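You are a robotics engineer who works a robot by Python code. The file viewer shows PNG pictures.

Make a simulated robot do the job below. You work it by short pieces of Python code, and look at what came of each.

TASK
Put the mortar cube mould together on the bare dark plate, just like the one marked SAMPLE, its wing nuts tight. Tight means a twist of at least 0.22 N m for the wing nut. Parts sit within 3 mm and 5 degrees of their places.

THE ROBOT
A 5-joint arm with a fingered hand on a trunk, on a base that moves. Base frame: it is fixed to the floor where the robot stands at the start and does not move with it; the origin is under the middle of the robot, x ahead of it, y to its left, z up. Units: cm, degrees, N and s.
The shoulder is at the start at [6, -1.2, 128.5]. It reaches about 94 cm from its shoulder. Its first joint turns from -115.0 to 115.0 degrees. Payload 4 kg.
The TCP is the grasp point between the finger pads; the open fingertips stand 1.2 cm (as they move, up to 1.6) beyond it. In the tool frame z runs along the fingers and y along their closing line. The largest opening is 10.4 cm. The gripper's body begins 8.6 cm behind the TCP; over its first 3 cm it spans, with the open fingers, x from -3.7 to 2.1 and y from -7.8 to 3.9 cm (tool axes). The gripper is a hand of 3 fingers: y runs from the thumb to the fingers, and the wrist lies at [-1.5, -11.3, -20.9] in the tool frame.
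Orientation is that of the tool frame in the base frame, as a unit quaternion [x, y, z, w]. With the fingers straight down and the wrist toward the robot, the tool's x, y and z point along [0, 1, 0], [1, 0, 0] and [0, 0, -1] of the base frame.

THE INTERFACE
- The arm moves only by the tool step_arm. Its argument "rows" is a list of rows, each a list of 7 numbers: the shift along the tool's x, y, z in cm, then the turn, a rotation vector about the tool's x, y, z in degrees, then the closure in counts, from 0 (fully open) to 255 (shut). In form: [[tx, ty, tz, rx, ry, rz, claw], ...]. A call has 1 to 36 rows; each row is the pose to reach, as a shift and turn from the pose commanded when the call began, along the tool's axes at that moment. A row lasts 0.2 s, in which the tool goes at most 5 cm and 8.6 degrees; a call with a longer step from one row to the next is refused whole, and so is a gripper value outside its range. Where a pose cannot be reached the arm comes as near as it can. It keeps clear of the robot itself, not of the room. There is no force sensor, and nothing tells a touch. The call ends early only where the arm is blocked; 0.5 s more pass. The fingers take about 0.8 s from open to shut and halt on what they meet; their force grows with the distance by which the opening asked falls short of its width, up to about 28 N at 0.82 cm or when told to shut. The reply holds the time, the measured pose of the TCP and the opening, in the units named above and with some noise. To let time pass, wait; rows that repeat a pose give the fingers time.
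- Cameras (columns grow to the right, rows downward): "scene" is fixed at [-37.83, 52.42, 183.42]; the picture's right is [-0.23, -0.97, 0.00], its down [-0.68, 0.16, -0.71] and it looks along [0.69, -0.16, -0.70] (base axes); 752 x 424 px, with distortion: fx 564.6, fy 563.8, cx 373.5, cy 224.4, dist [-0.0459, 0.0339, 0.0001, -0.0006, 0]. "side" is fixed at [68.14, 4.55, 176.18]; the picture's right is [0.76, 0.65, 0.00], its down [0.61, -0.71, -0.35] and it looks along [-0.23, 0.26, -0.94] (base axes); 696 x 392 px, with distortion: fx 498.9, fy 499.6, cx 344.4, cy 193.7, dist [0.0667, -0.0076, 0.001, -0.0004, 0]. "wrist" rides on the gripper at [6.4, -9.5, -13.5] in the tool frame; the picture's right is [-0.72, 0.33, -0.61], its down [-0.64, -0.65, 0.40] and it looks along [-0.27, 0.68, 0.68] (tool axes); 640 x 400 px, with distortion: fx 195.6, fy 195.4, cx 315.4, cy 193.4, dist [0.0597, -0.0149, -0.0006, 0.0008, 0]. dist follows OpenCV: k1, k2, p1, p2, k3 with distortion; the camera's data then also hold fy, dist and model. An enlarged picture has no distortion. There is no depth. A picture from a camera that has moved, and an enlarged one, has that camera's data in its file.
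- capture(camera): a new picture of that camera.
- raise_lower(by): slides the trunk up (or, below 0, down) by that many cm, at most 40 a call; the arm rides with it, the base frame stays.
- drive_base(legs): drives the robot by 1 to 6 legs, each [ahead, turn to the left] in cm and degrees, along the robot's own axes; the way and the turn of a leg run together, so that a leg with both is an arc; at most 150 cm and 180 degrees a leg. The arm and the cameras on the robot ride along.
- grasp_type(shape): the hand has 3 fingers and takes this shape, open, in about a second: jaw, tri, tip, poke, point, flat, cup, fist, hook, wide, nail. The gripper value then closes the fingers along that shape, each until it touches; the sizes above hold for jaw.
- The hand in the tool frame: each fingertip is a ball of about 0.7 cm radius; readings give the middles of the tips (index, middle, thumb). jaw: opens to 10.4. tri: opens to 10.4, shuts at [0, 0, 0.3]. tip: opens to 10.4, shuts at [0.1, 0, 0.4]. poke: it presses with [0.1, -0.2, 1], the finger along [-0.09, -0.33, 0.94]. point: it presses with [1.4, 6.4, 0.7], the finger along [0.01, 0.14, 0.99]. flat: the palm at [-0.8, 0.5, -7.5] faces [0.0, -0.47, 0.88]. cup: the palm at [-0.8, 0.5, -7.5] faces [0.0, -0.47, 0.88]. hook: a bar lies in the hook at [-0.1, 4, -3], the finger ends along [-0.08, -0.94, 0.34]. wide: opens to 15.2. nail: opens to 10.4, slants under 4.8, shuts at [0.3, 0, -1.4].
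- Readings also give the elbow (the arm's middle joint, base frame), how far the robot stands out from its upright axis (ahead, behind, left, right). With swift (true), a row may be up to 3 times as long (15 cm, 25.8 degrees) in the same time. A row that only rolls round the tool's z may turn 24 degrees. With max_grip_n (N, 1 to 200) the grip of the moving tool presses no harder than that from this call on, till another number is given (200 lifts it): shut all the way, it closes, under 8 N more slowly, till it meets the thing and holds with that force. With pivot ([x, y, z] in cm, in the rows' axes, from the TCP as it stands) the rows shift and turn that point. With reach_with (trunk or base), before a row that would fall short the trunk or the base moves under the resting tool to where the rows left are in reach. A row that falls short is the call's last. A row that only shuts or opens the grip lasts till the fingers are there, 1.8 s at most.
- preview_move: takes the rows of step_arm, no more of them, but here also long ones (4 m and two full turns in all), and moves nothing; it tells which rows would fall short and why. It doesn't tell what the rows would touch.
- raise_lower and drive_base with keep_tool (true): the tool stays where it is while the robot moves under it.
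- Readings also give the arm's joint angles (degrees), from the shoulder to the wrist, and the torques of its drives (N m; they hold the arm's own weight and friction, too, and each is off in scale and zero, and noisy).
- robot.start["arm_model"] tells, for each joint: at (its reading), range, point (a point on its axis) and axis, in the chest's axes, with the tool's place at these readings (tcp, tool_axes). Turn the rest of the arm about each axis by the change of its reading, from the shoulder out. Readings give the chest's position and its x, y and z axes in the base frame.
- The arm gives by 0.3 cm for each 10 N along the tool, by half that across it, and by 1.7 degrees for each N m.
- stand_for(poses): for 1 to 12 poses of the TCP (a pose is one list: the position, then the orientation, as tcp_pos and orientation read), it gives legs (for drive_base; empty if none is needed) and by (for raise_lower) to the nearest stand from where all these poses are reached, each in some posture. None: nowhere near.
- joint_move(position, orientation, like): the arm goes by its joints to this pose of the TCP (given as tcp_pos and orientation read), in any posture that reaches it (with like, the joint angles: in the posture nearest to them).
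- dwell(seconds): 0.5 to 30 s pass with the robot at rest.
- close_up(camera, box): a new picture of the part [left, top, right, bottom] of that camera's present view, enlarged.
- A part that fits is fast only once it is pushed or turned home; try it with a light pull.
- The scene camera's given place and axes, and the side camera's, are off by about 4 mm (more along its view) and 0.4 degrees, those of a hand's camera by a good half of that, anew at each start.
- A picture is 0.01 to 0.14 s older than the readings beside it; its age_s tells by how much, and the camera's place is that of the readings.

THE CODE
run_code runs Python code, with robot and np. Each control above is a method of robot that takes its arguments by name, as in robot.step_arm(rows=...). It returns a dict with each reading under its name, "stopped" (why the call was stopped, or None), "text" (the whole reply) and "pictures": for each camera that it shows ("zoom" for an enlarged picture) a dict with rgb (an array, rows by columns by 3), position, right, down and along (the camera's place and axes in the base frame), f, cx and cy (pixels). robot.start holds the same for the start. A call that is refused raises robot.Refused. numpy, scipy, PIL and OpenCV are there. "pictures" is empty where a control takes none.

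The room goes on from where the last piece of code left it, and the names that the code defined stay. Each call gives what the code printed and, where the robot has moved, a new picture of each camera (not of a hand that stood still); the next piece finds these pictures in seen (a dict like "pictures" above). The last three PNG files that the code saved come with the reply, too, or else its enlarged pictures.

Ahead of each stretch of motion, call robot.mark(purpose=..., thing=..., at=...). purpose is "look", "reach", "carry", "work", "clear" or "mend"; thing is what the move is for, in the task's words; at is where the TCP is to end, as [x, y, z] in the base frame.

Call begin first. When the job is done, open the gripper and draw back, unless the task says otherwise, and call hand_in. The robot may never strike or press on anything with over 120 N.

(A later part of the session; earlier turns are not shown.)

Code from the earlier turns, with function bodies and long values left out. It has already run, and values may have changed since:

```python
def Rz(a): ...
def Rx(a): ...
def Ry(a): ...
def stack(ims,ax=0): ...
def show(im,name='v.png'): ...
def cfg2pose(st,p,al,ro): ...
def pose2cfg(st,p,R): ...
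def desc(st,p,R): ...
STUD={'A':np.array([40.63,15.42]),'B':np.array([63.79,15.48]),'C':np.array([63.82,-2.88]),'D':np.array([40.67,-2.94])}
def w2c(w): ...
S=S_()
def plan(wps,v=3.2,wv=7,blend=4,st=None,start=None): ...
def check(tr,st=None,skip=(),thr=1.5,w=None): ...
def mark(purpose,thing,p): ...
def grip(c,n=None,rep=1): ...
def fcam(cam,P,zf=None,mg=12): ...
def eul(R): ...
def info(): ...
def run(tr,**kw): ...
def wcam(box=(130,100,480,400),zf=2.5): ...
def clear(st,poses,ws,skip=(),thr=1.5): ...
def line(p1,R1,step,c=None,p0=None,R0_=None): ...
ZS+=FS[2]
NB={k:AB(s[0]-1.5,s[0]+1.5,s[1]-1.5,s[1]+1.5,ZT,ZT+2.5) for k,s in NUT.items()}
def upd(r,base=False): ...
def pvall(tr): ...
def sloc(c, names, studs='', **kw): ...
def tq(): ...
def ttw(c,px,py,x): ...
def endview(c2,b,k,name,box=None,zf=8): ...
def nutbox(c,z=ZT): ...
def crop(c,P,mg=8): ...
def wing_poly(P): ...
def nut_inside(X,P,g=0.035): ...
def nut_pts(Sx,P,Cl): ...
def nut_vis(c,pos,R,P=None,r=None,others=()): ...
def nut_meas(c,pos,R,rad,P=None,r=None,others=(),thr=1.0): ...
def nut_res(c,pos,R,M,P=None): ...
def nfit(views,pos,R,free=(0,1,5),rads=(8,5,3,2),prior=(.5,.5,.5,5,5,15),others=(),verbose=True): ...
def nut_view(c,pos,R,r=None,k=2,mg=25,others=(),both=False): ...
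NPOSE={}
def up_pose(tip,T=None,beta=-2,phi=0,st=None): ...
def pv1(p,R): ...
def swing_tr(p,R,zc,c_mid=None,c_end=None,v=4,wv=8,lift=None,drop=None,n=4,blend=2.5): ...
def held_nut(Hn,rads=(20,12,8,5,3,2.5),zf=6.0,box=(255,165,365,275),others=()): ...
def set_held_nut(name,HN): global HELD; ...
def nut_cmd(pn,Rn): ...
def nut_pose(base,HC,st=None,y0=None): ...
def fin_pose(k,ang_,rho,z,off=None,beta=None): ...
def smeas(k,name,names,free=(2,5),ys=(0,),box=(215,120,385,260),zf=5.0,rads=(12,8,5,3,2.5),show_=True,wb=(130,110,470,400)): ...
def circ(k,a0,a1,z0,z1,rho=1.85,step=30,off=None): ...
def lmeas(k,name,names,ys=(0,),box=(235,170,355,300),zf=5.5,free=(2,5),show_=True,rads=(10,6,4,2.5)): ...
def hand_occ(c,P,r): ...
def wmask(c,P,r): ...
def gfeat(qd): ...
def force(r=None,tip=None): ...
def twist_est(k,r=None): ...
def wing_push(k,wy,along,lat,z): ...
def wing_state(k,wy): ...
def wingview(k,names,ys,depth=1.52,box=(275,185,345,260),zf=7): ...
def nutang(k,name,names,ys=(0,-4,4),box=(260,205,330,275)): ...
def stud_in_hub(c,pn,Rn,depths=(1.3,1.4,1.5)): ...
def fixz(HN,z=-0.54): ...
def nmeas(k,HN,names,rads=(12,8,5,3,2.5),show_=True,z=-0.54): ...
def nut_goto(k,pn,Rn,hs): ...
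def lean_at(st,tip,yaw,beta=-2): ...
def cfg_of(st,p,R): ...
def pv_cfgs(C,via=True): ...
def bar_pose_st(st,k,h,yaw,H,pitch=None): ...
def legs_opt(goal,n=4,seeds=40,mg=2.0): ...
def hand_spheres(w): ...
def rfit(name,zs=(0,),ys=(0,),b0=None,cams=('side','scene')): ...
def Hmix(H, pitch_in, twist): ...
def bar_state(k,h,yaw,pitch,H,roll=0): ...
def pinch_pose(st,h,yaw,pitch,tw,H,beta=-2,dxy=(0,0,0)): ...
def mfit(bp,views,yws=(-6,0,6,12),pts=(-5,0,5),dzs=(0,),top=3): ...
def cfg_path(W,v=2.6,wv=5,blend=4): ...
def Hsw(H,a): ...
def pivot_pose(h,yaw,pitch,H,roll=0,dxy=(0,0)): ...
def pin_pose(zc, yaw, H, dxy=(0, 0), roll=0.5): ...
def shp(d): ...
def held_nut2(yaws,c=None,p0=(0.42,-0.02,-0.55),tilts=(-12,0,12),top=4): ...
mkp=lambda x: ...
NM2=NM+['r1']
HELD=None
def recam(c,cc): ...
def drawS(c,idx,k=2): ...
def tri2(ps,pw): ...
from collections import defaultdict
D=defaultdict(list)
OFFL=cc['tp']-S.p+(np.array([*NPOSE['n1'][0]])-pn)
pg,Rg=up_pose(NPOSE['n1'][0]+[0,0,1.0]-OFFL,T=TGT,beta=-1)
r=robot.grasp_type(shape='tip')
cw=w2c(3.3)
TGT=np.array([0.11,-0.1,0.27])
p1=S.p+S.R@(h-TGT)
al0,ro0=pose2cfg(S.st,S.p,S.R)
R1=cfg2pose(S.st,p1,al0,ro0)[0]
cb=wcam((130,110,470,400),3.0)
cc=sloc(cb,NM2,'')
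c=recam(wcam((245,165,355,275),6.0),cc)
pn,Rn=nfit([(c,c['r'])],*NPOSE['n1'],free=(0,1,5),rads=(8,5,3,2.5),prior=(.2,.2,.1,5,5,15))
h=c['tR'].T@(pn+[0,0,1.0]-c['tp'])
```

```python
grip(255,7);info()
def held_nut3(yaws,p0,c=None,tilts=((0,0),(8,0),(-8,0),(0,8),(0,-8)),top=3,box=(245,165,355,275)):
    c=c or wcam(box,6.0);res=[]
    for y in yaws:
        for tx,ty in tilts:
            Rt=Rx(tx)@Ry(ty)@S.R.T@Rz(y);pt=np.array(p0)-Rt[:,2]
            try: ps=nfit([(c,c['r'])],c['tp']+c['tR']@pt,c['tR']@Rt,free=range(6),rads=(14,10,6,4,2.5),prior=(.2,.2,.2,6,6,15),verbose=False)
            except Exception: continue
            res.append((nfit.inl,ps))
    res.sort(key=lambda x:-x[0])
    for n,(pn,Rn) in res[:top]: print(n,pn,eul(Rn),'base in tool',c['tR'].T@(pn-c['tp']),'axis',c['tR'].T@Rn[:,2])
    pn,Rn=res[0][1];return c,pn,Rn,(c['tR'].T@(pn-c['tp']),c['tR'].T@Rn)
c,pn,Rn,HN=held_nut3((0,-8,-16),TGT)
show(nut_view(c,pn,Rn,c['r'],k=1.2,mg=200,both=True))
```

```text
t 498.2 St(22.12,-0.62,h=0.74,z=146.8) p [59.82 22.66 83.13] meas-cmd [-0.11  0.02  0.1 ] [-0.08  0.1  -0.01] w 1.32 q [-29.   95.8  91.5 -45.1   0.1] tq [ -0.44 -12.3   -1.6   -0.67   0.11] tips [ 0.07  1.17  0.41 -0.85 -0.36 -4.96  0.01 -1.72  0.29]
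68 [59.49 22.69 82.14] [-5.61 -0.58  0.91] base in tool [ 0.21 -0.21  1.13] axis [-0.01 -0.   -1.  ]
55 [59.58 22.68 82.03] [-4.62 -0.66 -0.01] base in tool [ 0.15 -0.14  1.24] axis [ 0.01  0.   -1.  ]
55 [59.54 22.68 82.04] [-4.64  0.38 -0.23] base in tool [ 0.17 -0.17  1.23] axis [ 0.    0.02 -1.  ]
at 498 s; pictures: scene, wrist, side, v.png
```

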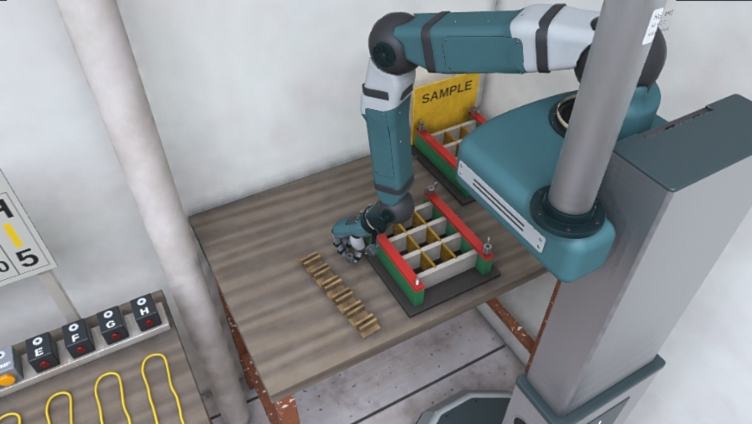

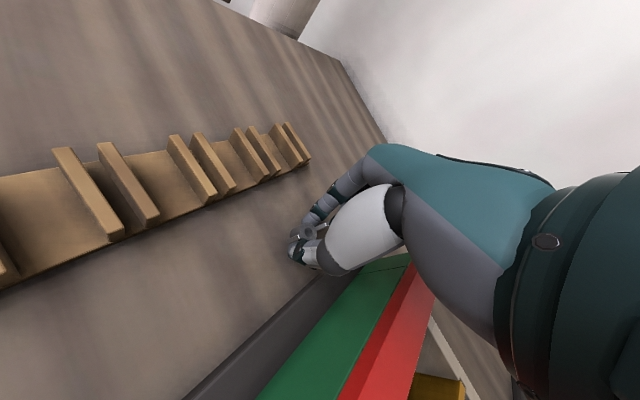

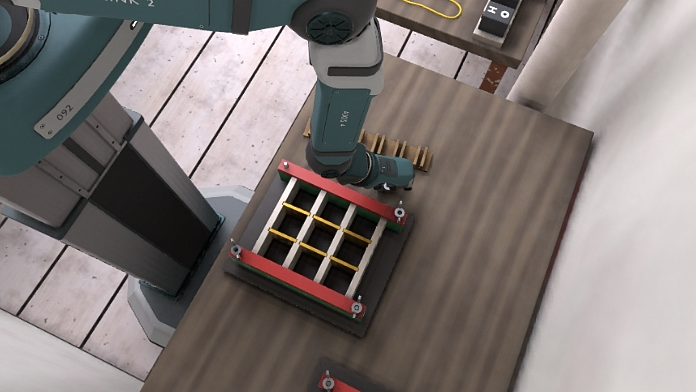

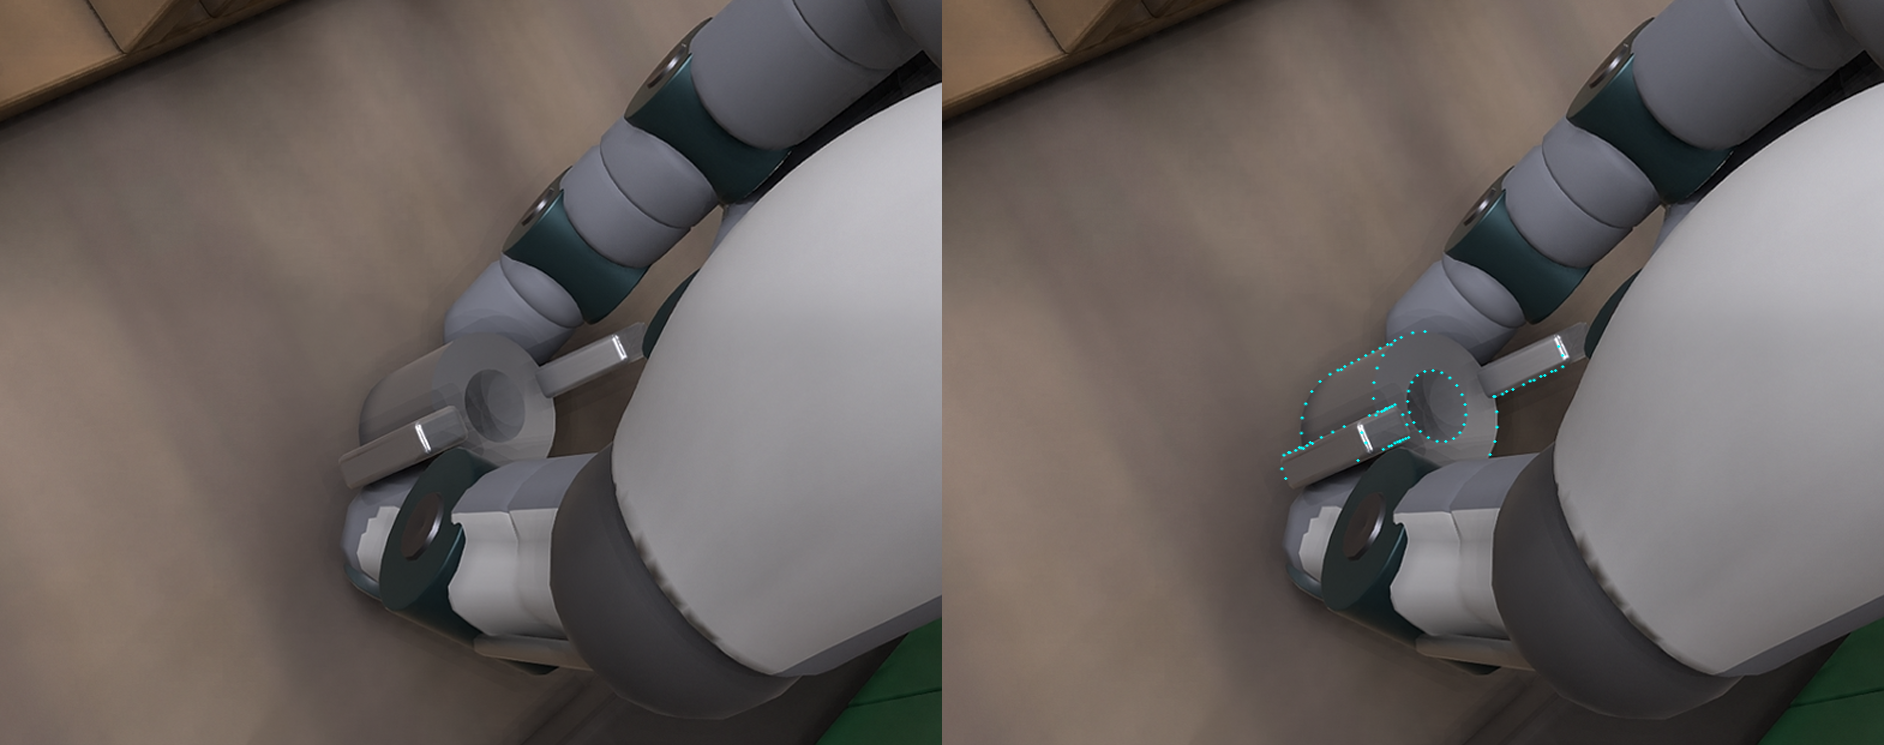

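```python
ZN=1.24
HN=fixz(HN,ZN);set_held_nut('n1',HN);print(HN[0],HN[1][:,2])
pA,RA=nut_pose(np.array([*STUD['A'],ZS+0.55])-[0.03,-0.12,0.12],HN);print(pA,cfg_of(S.st,pA,RA),desc(S.st,pA,RA))
a0,r0=pose2cfg(S.st,S.p,S.R);a1,r1=pose2cfg(S.st,pA,RA)
Wp=[(S.p+[0,0.1,4.0],a0,r0,None),(S.p+[-1.5,0.2,9.5],a0,r0,None),(np.array([50,19.5,94.0]),(a0+a1)/2,(r0+r1)/2,None),(pA+[2,0.8,1.2],a1,r1,None),(pA+[0,0,0.6],a1,r1,None),(pA,a1,r1,None)]
tr=plan(Wp,v=3.0,wv=7,blend=2,start=[*(S.p+[0,0,0.7]),a0,r0,255]);tr=[(S.p+[0,0,0.7],S.R,255)]+tr
check(tr,thr=1.6,w=1.4);print(pvall(tr))
for p,R,cc_ in tr: print(p.round(1),cfg_of(S.st,p,R).round(0))
```

```text
[ 0.16 -0.14  1.24] [-0.01 -0.   -1.  ]
[41.15 15.73 92.33] [ 36.58  13.79 -33.51  36.76  -0.61] al 37 ro -1 q [-37.  91. 130. -77.  -1.] wrist [ 33.1   7.7 113.3] wrad 13.8 err 0.00
13 rows q [-37.  80.  93. -77.  -1.] [-29.  95. 131. -46.  -0.] OK {'table': (0.71, 0, 11), 'held-table': (0.47, 0), 'held-studA': (0.43, 12), 'studA': (0.81, 12, 22)}
every row is in reach
[59.8 22.7 83.8] [ 29.  33. -42.  38.  -0.]
[59.8 22.7 84.5] [ 29.  33. -42.  38.  -0.]
[59.8 22.7 86.6] [ 29.  33. -39.  38.  -0.]
[59.2 22.8 89.3] [ 30.  32. -37.  38.  -0.]
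[58.3 22.7 91.9] [ 30.  31. -34.  38.  -0.]
[56.  21.9 93. ] [ 31.  29. -33.  38.  -0.]
[53.4 20.9 93.4] [ 31.  26. -33.  38.  -0.]
[50.9 19.8 93.8] [ 32.  24. -32.  37.  -0.]
[48.3 18.8 93.9] [ 33.  21. -32.  37.  -0.]
[45.8 17.7 93.7] [ 34.  19. -32.  37.  -0.]
[43.2 16.6 93.5] [ 35.  16. -32.  37.  -1.]
[41.4 15.8 92.9] [ 36.  14. -33.  37.  -1.]
[41.1 15.7 92.3] [ 37.  14. -34.  37.  -1.]
at 498 s; pictures: scene, wrist, side
```

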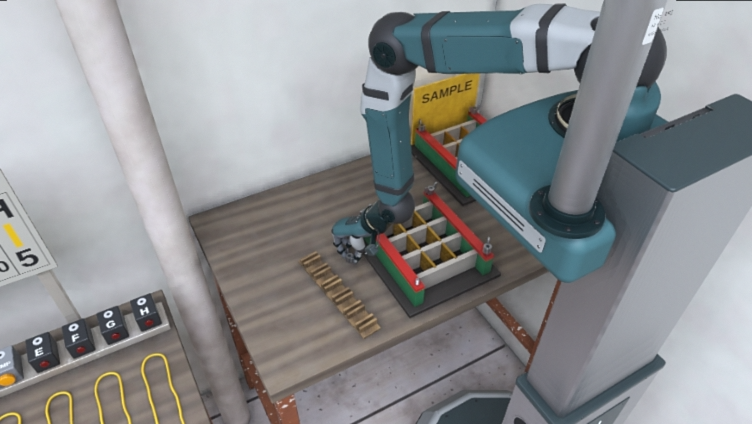

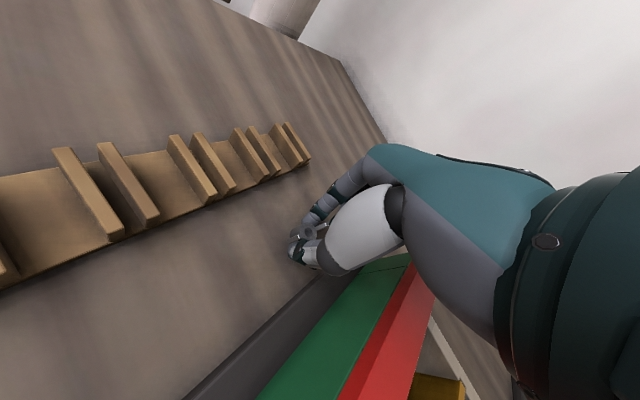

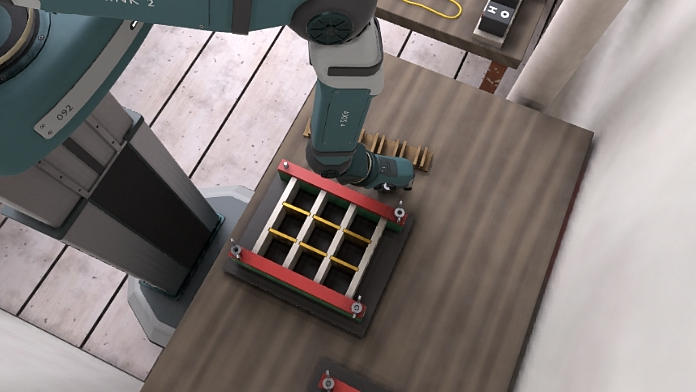

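```python
mark('carry','wing nut',pA-[0,0,1.4])
run(tr[:3]);info()
c,pn,Rn,H2=held_nut(HN,rads=(10,6,4,2.5),box=(245,165,355,275))
show(nut_view(c,pn,Rn,c['r'],k=1.0,mg=150,both=True))
```

```text
t 499.5 St(22.13,-0.61,h=0.74,z=146.8) p [59.76 22.74 86.61] meas-cmd [-0.16 -0.12  0.  ] [-0.01  0.19 -0.14] w 1.23 q [-29.1  90.   98.3 -46.1   0.2] tq [ -0.39 -12.66  -1.27  -0.63   0.12] tips [ 0.07  1.17  0.41 -0.82 -0.18 -5.83  0.01 -1.72  0.29]
  nut [59.3  22.88 85.58] [-2.35  0.23 -0.89] sd [0.08 0.   0.08 0.3  0.44 0.15] n [68] inl 58
  in tool: base [ 0.21 -0.23  1.1 ] hub [ 0.23 -0.21  0.1 ] axis [ 0.01  0.03 -1.  ] world axis [0.   0.02 1.  ]
at 499 s; pictures: scene, wrist, side, v.png
```

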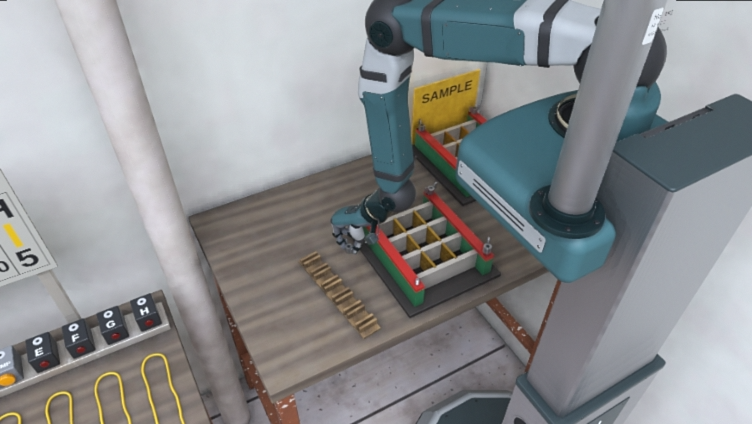

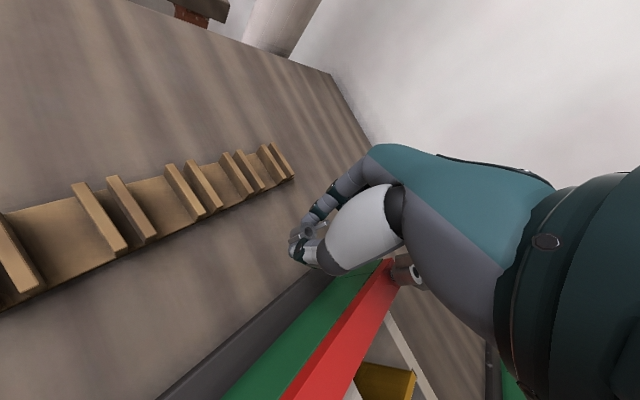

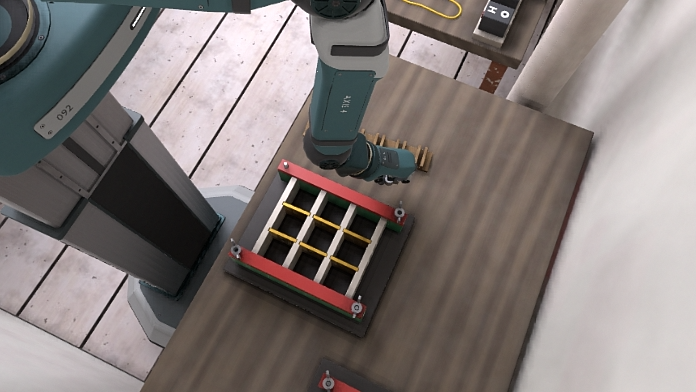

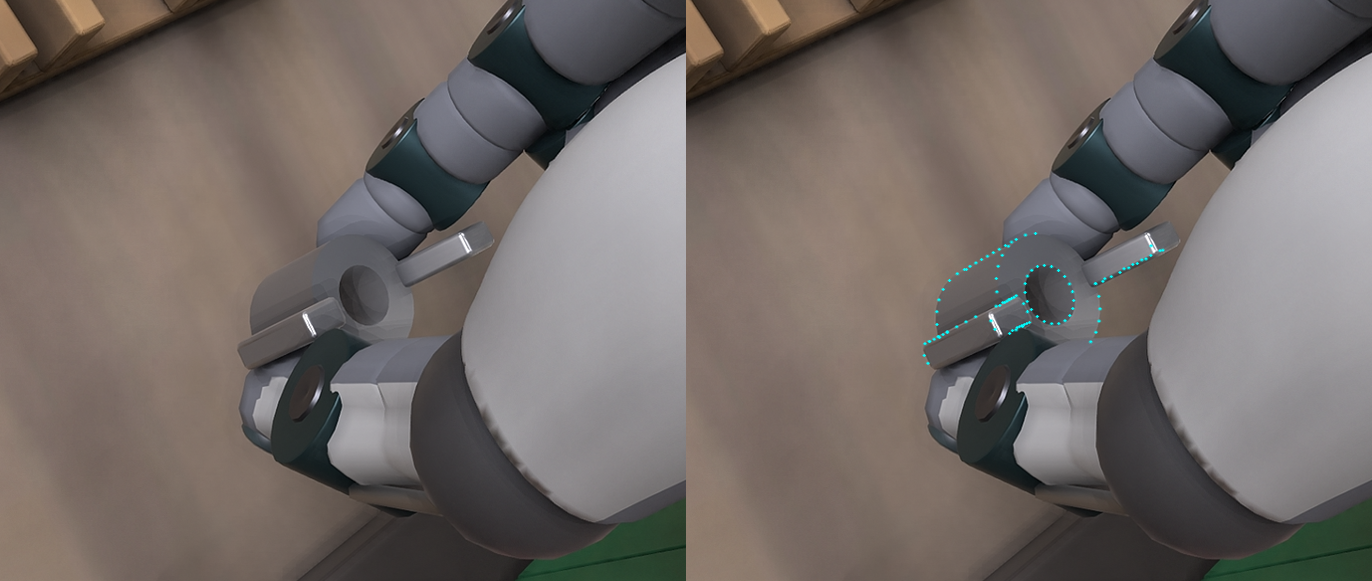

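```python
HN=fixz(H2,ZN);set_held_nut('n1',HN)
run(tr[3:]);info()
def nmeas2(k,HN,names,z,cams=('scene',),box=(245,165,355,275)):
    c,_,_,H0=held_nut(HN,rads=(10,6,4,2.5),box=box);HN=fixz(H0,z);set_held_nut(HELD[0],HN)
    cb=wcam((130,110,470,400),3.0);cc=sloc(cb,names,k);c=recam(c,cc)
    pn=cc['tp']+cc['tR']@HN[0];Rn=cc['tR']@HN[1];print('  wrist: base - stud top',pn-[*STUD[k],ZS],'axis',Rn[:,2],'yaw %.1f'%eul(Rn)[0])
    cs=[fcam(cm,nutbox(STUD[k],ZS-1),6,14) for cm in cams]
    p2,R2=nfit([(c,c['r'])]+[(x,None) for x in cs],pn,Rn,free=range(6),rads=(4,3,2),prior=(.2,.2,.2,4,4,15));print('  joint:',p2-[*STUD[k],ZS],R2[:,2],'in tool',cc['tR'].T@(p2-cc['tp']))
    show(stack([nut_view(c,p2,R2,c['r'],k=1.0,mg=110,both=True)]+[nut_view(x,p2,R2,k=3,mg=35,both=True) for x in cs]));return pn,Rn,p2,R2,HN
pn,Rn,p2,R2,HN=nmeas2('A',HN,NM2,ZN)
```

```text
t 501.8 St(22.13,-0.62,h=0.74,z=146.8) p [41.15 15.73 92.33] meas-cmd [-0.07  0.1   0.04] [ 0.24 -0.25  0.08] w 1.36 q [-36.8  90.9 129.6 -77.5  -0.5] tq [ -0.6  -10.24   3.5   -0.6    0.18] tips [ 0.07  1.17  0.41 -0.82 -0.24 -5.9   0.16 -1.76  0.24]
  nut [40.74 16.01 91.18] [ 2.38  2.64 -1.4 ] sd [0.05 0.01 0.06 0.27 0.35 0.15] n [70] inl 60
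  in tool: base [ 0.31 -0.28  1.05] hub [ 0.3  -0.23  0.05] axis [-0.01  0.05 -1.  ] world axis [0.05 0.03 1.  ]
  sloc inl 331 drot 0.20 dpos 0.25 tcp-cmd [ 0.11  0.01 -0.01]
  wrist: base - stud top [0.04 0.18 0.42] axis [0.04 0.03 1.  ] yaw 2.4
  nut [41.   15.83 91.13] [ 2.37  1.25 -1.17] sd [0.01 0.   0.01 0.26 0.28 0.13] n [55, 86] inl 139
  joint: [0.03 0.19 0.47] [0.02 0.02 1.  ] in tool [ 0.24 -0.15  1.19]
at 502 s; pictures: scene, wrist, side, v.png
```

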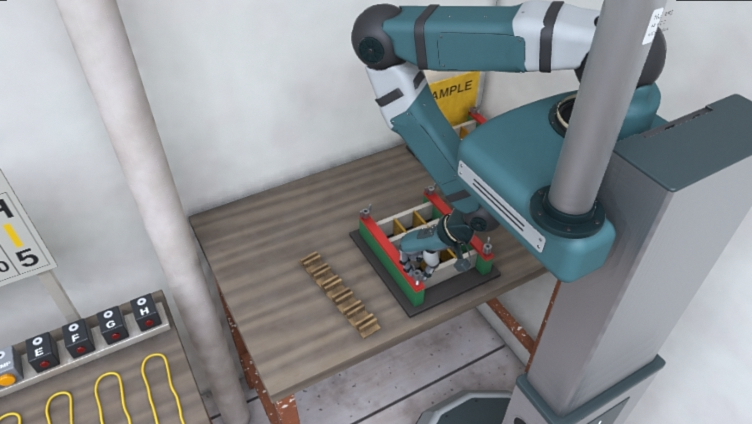

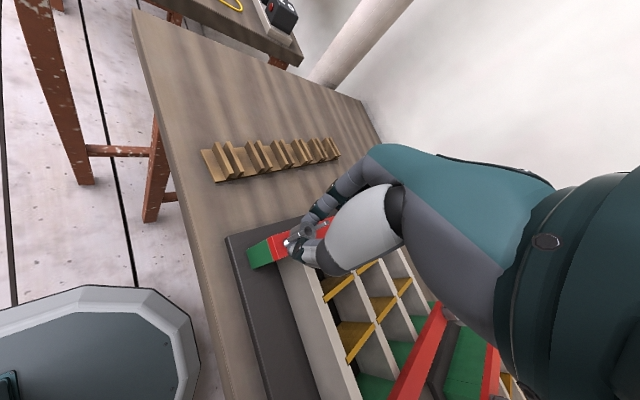

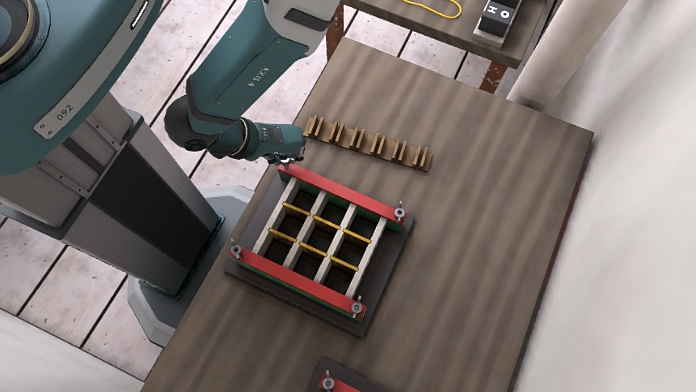

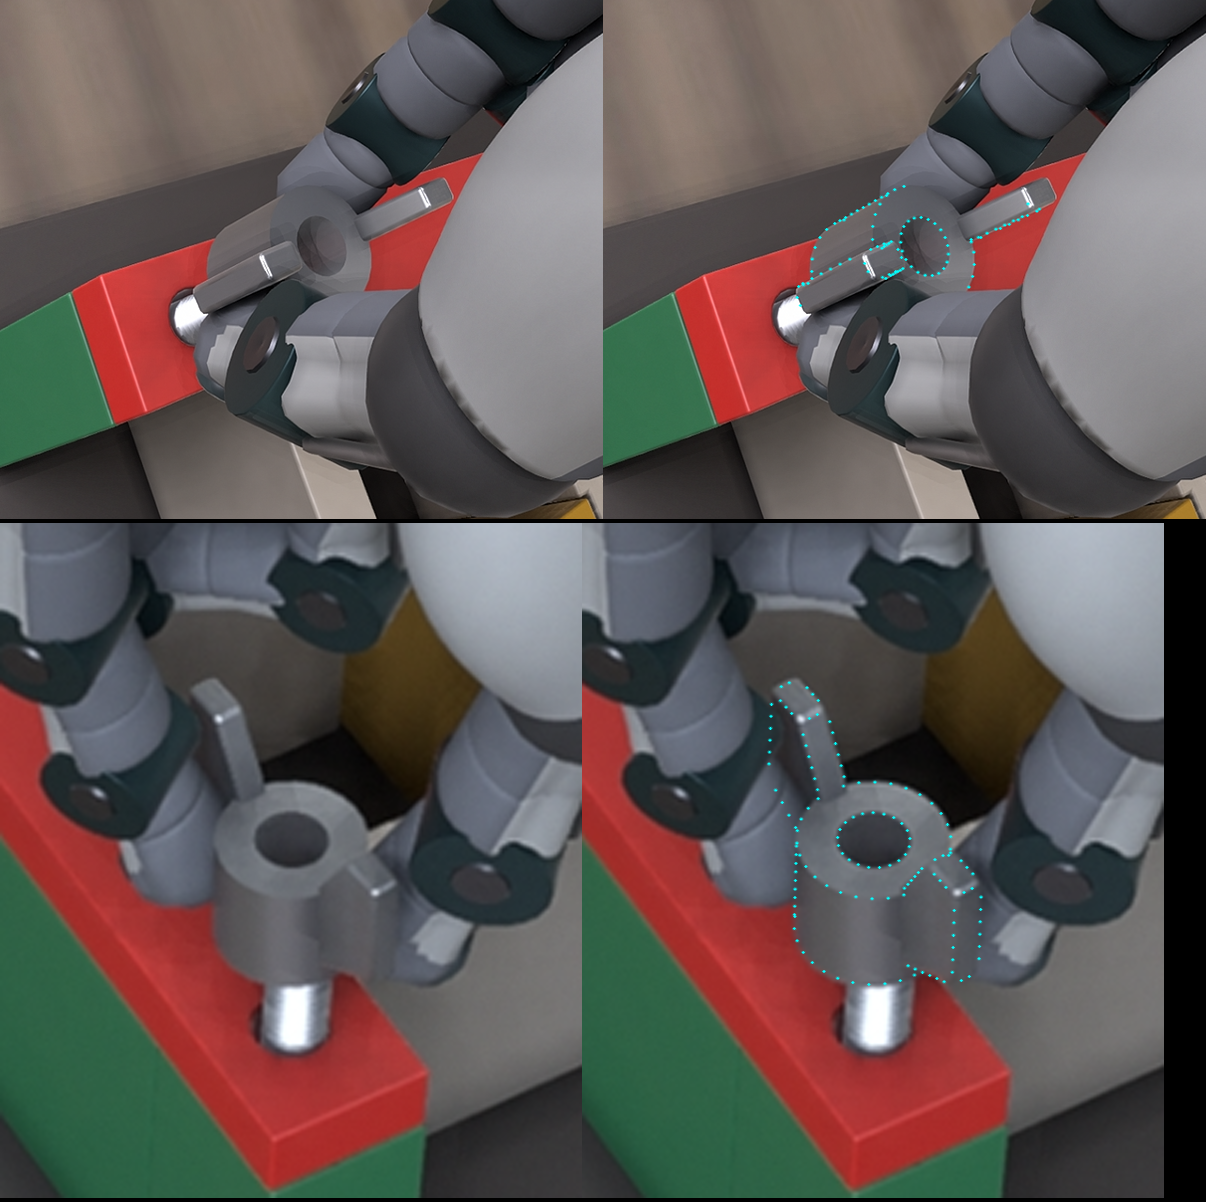

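```python
ZN=1.19
run(nut_goto('A',p2,R2,(0.3,0.17)));info()
pn,Rn,p2,R2,HN=nmeas2('A',HN,NM2,ZN)
```

```text
t 502.7 St(22.13,-0.62,h=0.74,z=146.8) p [41.09 15.51 92.04] meas-cmd [-0.1   0.11  0.07] [0.01 0.16 0.05] w 1.36 q [-36.3  92.5 129.3 -80.2  -0.2] tq [-0.72 -9.83  3.96 -0.76  0.17] tips [ 0.07  1.17  0.41 -0.82 -0.24 -5.9   0.07 -1.72  0.19]
  nut [40.71 15.72 91.12] [ 1.56  1.52 -0.59] sd [0.05 0.01 0.05 0.26 0.34 0.16] n [62] inl 60
  in tool: base [ 0.3  -0.27  1.07] hub [ 0.3  -0.22  0.07] axis [-0.01  0.05 -1.  ] world axis [0.03 0.01 1.  ]
  sloc inl 311 drot 0.20 dpos 0.26 tcp-cmd [ 0.05 -0.09  0.02]
  wrist: base - stud top [-0.11 -0.12  0.2 ] axis [0.03 0.01 1.  ] yaw 1.7
  nut [40.86 15.53 90.89] [ 1.54  0.93 -0.26] sd [0.01 0.   0.01 0.3  0.45 0.14] n [58, 77] inl 131
  joint: [-0.11 -0.11  0.22] [0.02 0.   1.  ] in tool [ 0.26 -0.18  1.16]
at 503 s; pictures: scene, wrist, side, v.png
```

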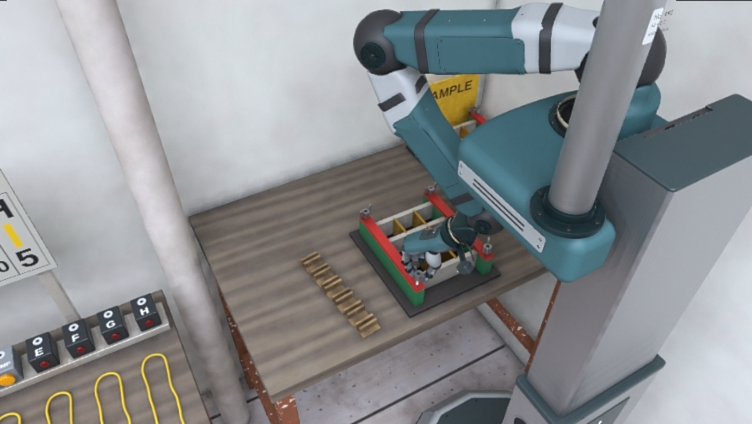

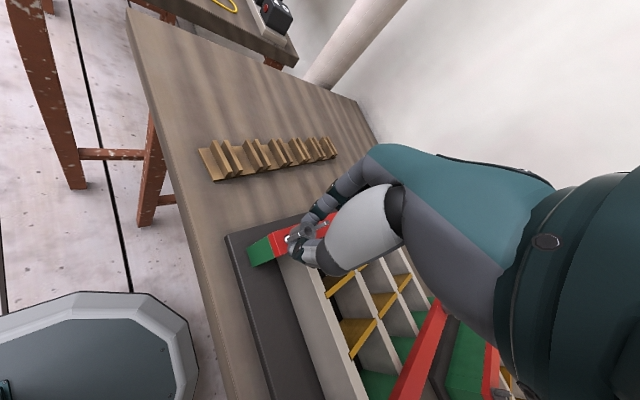

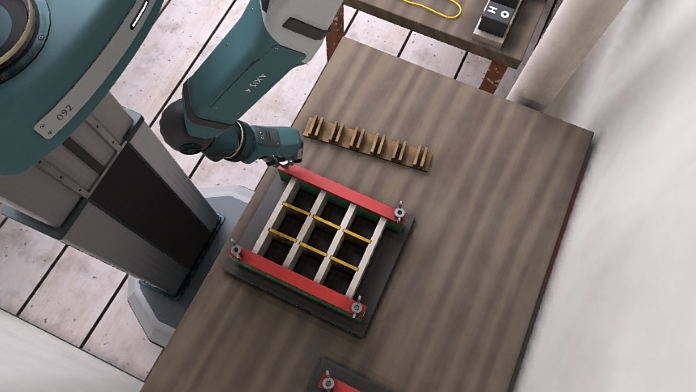

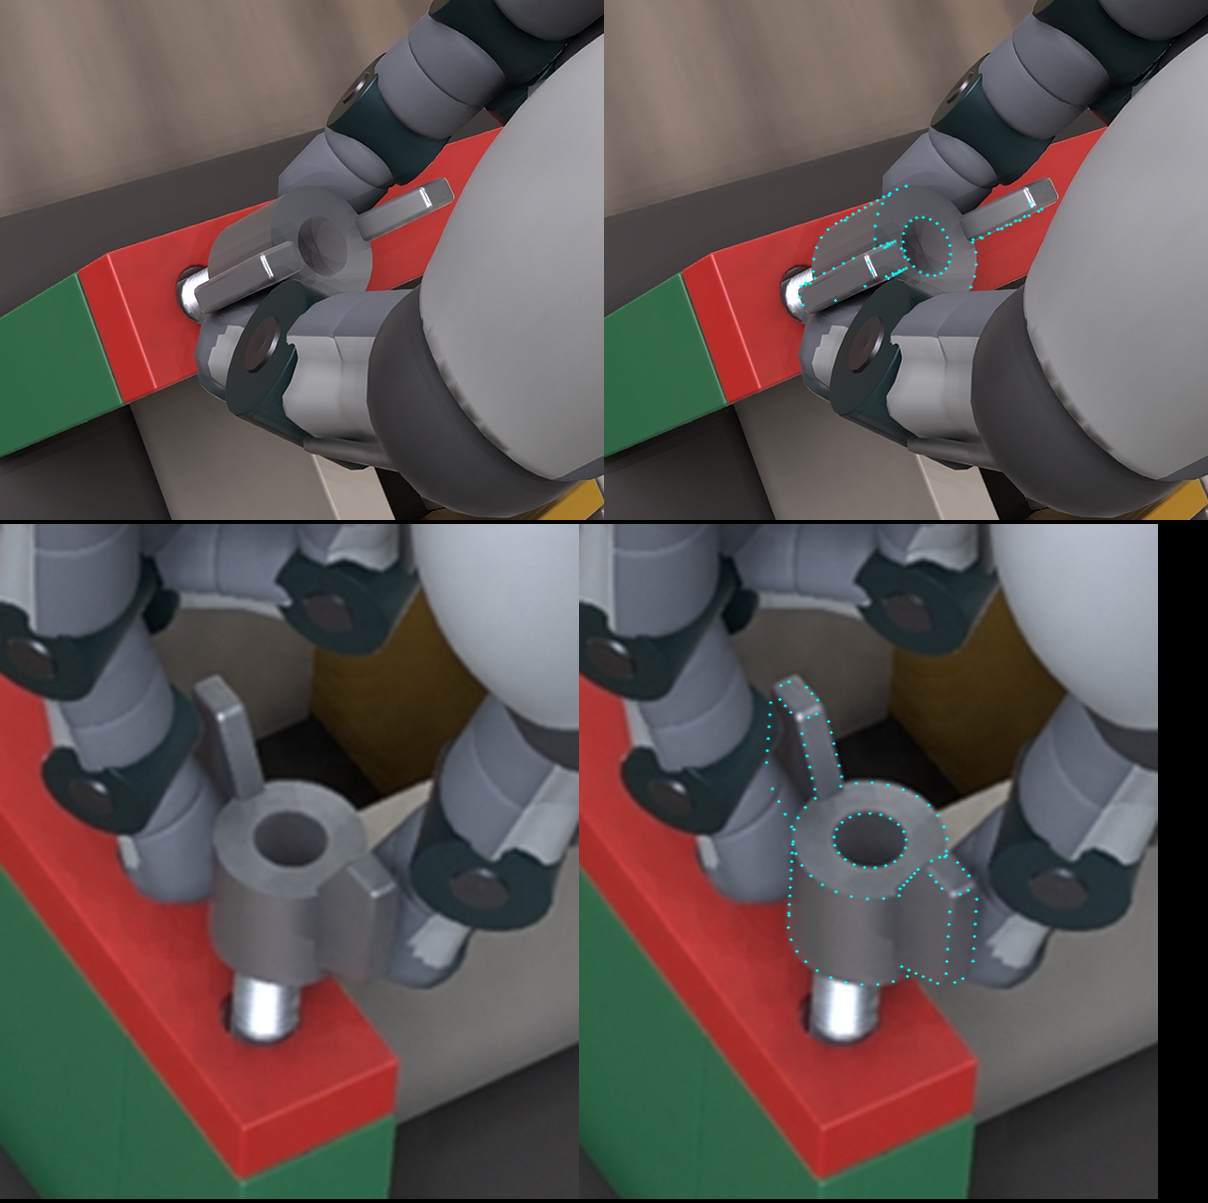

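```python
def shift_tr(ds,c=None):
    al,ro=pose2cfg(S.st,S.p,S.R);return [(S.p+np.array(d),cfg2pose(S.st,S.p+np.array(d),al,ro)[0],S.c if c is None else c) for d in ds]
run(shift_tr([(0.08,0.08,-0.1),(0.085,0.085,-0.16)]));info()
pn,Rn,p2,R2,HN=nmeas2('A',HN,NM2,ZN)
```

```text
t 503.3 St(22.13,-0.62,h=0.74,z=146.8) p [41.18 15.6  91.88] meas-cmd [-0.14  0.04  0.12] [ 0.04 -0.    0.01] w 1.36 q [-36.3  92.6 129.  -79.9  -0.1] tq [-0.02 -9.28  3.71 -0.82  0.09] tips [ 0.07  1.17  0.41 -0.82 -0.24 -5.9   0.07 -1.72  0.19]
  nut [40.7  15.73 90.8 ] [ 1.56  1.59 -0.26] sd [0.05 0.01 0.06 0.36 0.39 0.16] n [63] inl 56
  in tool: base [ 0.3  -0.24  1.11] hub [ 0.28 -0.19  0.11] axis [-0.01  0.05 -1.  ] world axis [0.03 0.   1.  ]
  sloc inl 324 drot 0.13 dpos 0.17 tcp-cmd [ 0.02 -0.04  0.07]
  wrist: base - stud top [-0.05  0.03  0.09] axis [0.03 0.01 1.  ] yaw 1.7
  nut [40.93 15.68 90.78] [1.56 0.99 0.03] sd [0.01 0.   0.01 0.29 0.33 0.16] n [49, 80] inl 126
  joint: [-0.04  0.04  0.11] [ 0.02 -0.    1.  ] in tool [ 0.26 -0.16  1.17]
at 503 s; pictures: scene, wrist, side, v.png
```

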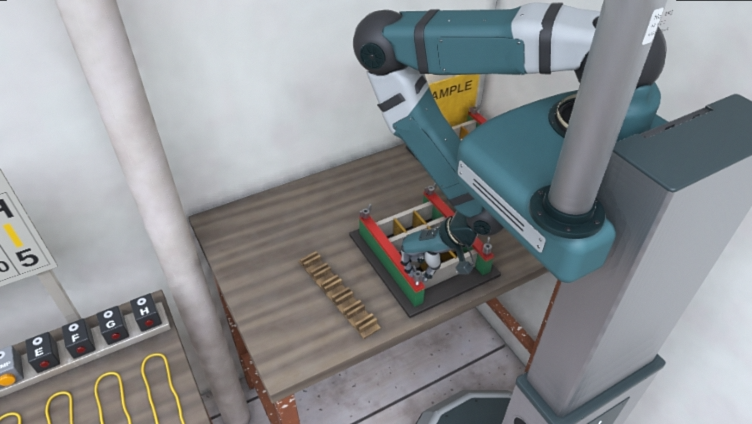

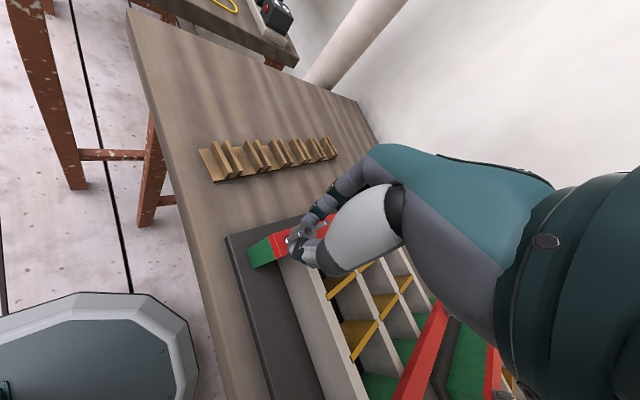

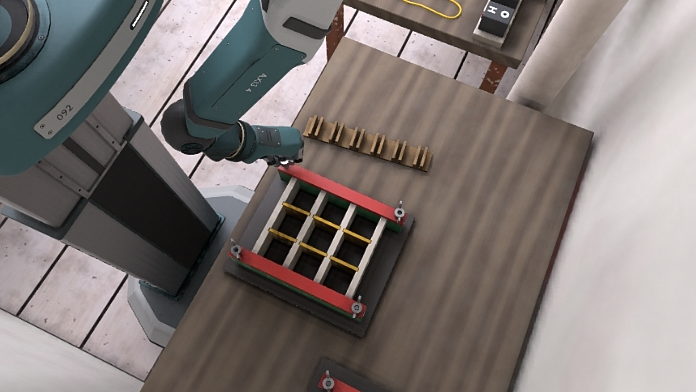

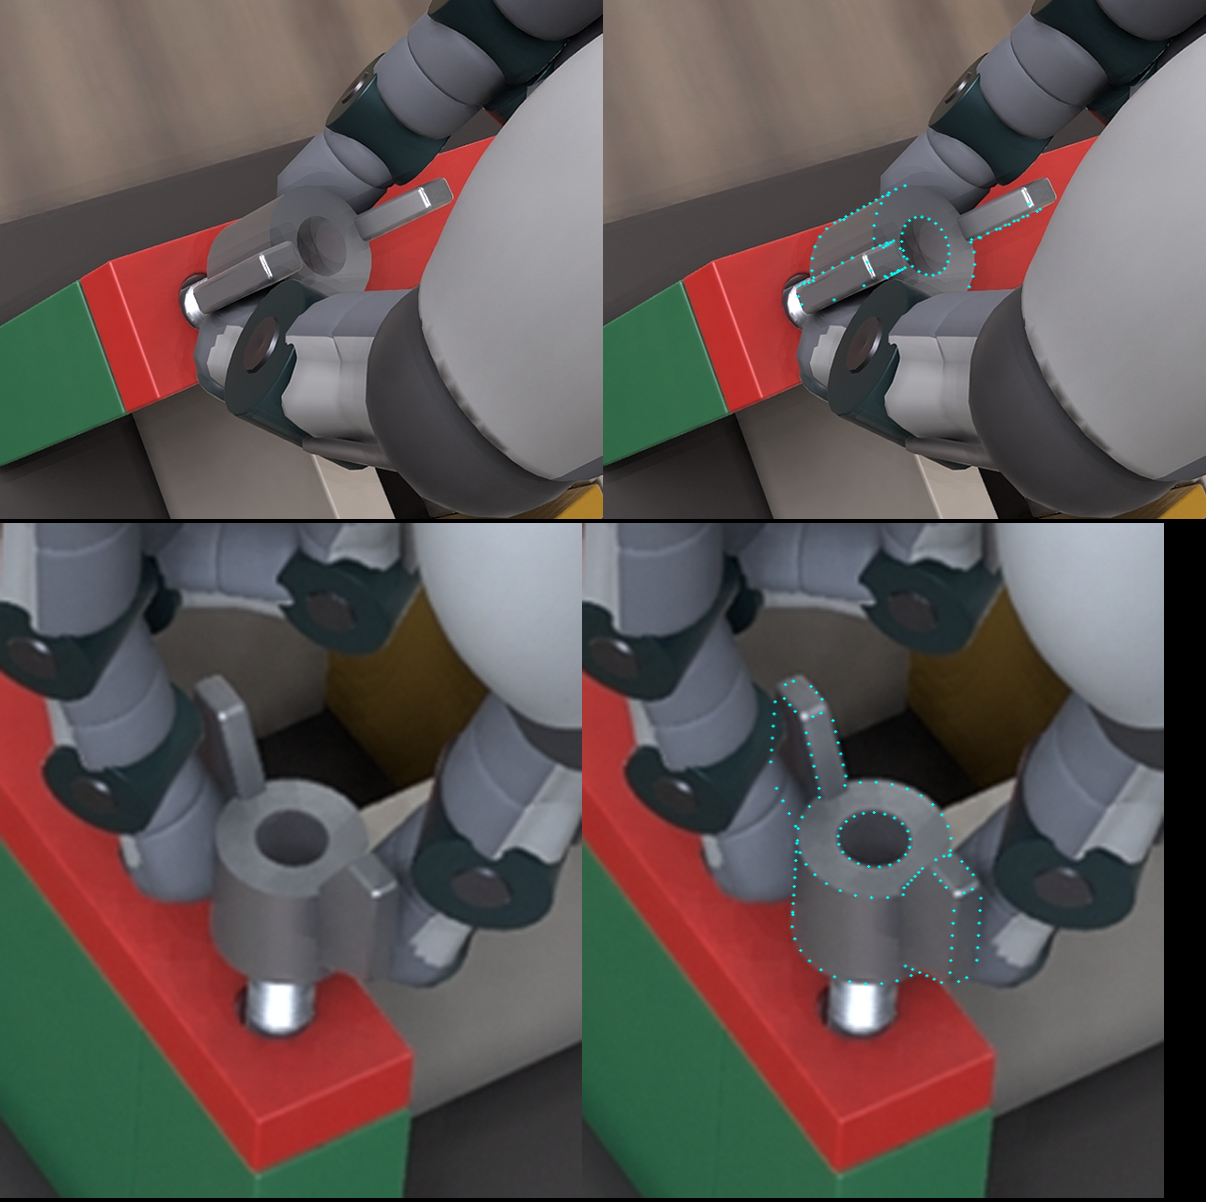

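```python
run(shift_tr([(0.015,-0.01,-z) for z in(0.15,0.32,0.52,0.72,0.92)]));info()
pn,Rn,p2,R2,HN=nmeas2('A',HN,NM2,1.17);print(force())
```

```text
t 504.7 St(22.13,-0.62,h=0.74,z=146.8) p [41.19 15.59 90.96] meas-cmd [-0.06 -0.15  0.07] [-0.05  0.06 -0.06] w 1.36 q [-36.2  93.9 127.3 -79.7  -0.2] tq [-0.46 -9.53  3.89 -0.66  0.06] tips [ 0.07  1.17  0.41 -0.82 -0.24 -5.9   0.08 -1.67  0.25]
  nut [40.77 15.62 89.96] [1.73 1.79 0.29] sd [0.05 0.01 0.06 0.38 0.4  0.19] n [70] inl 67
  in tool: base [ 0.32 -0.25  1.07] hub [ 0.29 -0.2   0.07] axis [-0.02  0.04 -1.  ] world axis [ 0.03 -0.01  1.  ]
  sloc inl 296 drot 0.17 dpos 0.09 tcp-cmd [ 0.03 -0.1   0.07]
  wrist: base - stud top [-0.03 -0.04 -0.81] axis [ 0.03 -0.    1.  ] yaw 1.7
  nut [40.94 15.61 89.87] [1.62 1.25 0.37] sd [0.01 0.   0.01 0.31 0.39 0.16] n [57, 79] inl 134
  joint: [-0.03 -0.03 -0.8 ] [ 0.02 -0.01  1.  ] in tool [ 0.27 -0.17  1.16]
(array([ 0.15,  0.6 , -0.31]), array([42.03, 16.21, 90.65]))
at 505 s; pictures: scene, wrist, side, v.png
```

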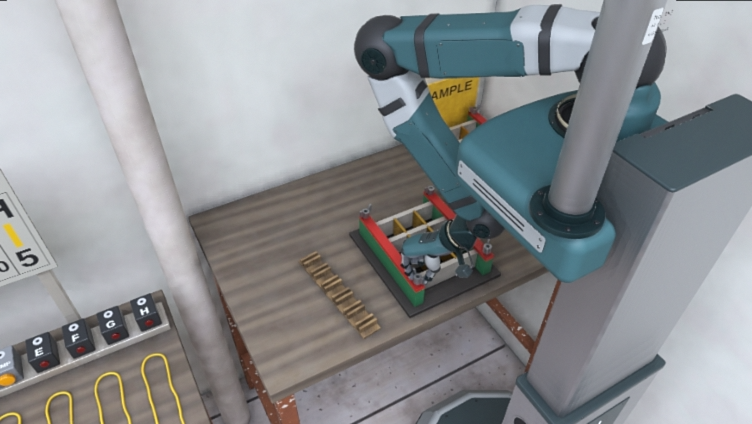

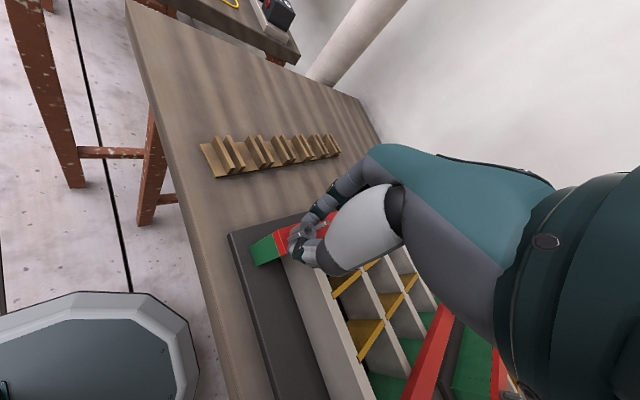

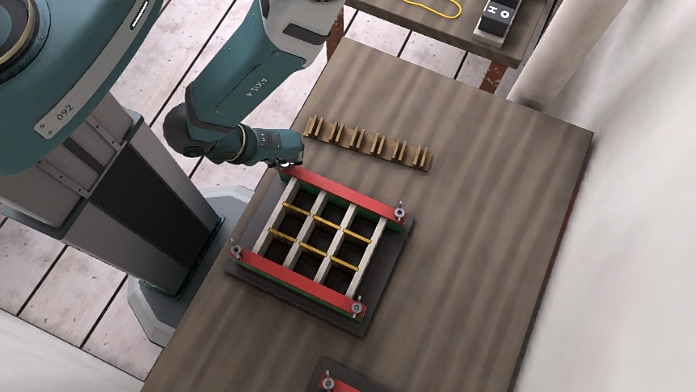

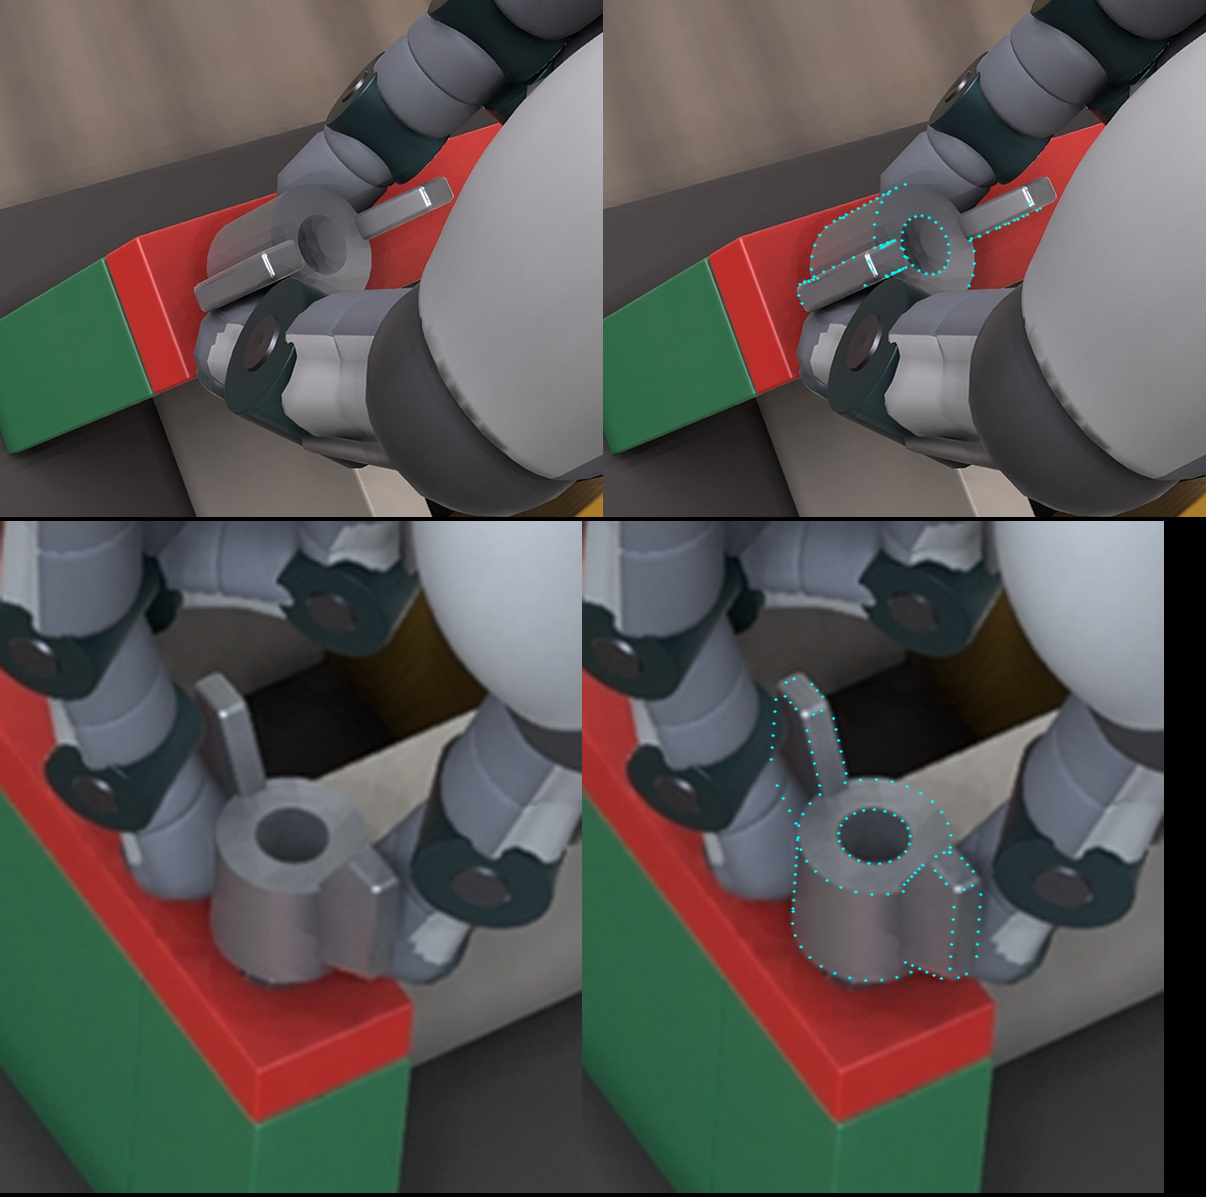

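```python
OFFC=np.array([0.05,-0.07,0.05]);BE=-8
pS,RS=fin_pose('A',75,2.0,94.0);print(pS,S.p)
mark('clear','wing nut',pS);grip(w2c(3.4),200)
HELD=None
a0,r0=pose2cfg(S.st,S.p,S.R);a1,r1=pose2cfg(S.st,pS,RS)
tr=[(S.p+[0,0,z],S.R,S.c) for z in(0.8,2.0,3.0)]+line(pS,RS,1.2,p0=S.p+[0,0,3.0],R0_=S.R)
print(pvall(tr),len(tr));run(tr)
r=robot.grasp_type(shape='poke');upd(r);S.c=0;print(r['fingertips'])
cs=fcam('scene',nutbox(STUD['A'],ZS-1),6,14)
p2,R2=nfit([(cs,None)],np.array([*STUD['A'],89.8]),Rz(1.7),free=(2,5),rads=(4,3,2),prior=(.05,.05,.3,4,4,15))
NPOSE['n1']=(p2,R2);NB['n1']=(p2+[0,0,1.25],R2,(3.8,1.8,2.5))
show(nut_view(cs,p2,R2,k=3,mg=60,both=True));info()
```

```text
[41.51 17.37 94.23] [41.19 15.59 90.96]
every row is in reach 5
[[0.18, 0.47, 0.32], [-0.8, -0.4, -4.19], [1.08, 0.09, -3.85]]
  nut [40.97 15.64 89.79] [2.23 0.   0.  ] sd [0.01 0.48] n [81] inl 83
t 509.1 St(22.12,-0.62,h=0.74,z=146.8) p [41.51 17.37 94.23] meas-cmd [-0.04  0.13  0.23] [ 0.03 -0.05  0.26] w 0.0 q [-39.1  92.1 131.2 -88.4   0. ] tq [-0.61 -9.52  4.05 -0.7   0.15] tips [ 0.18  0.47  0.32 -0.8  -0.4  -4.19  1.08  0.09 -3.85]
at 509 s; pictures: scene, wrist, side, v.png
```

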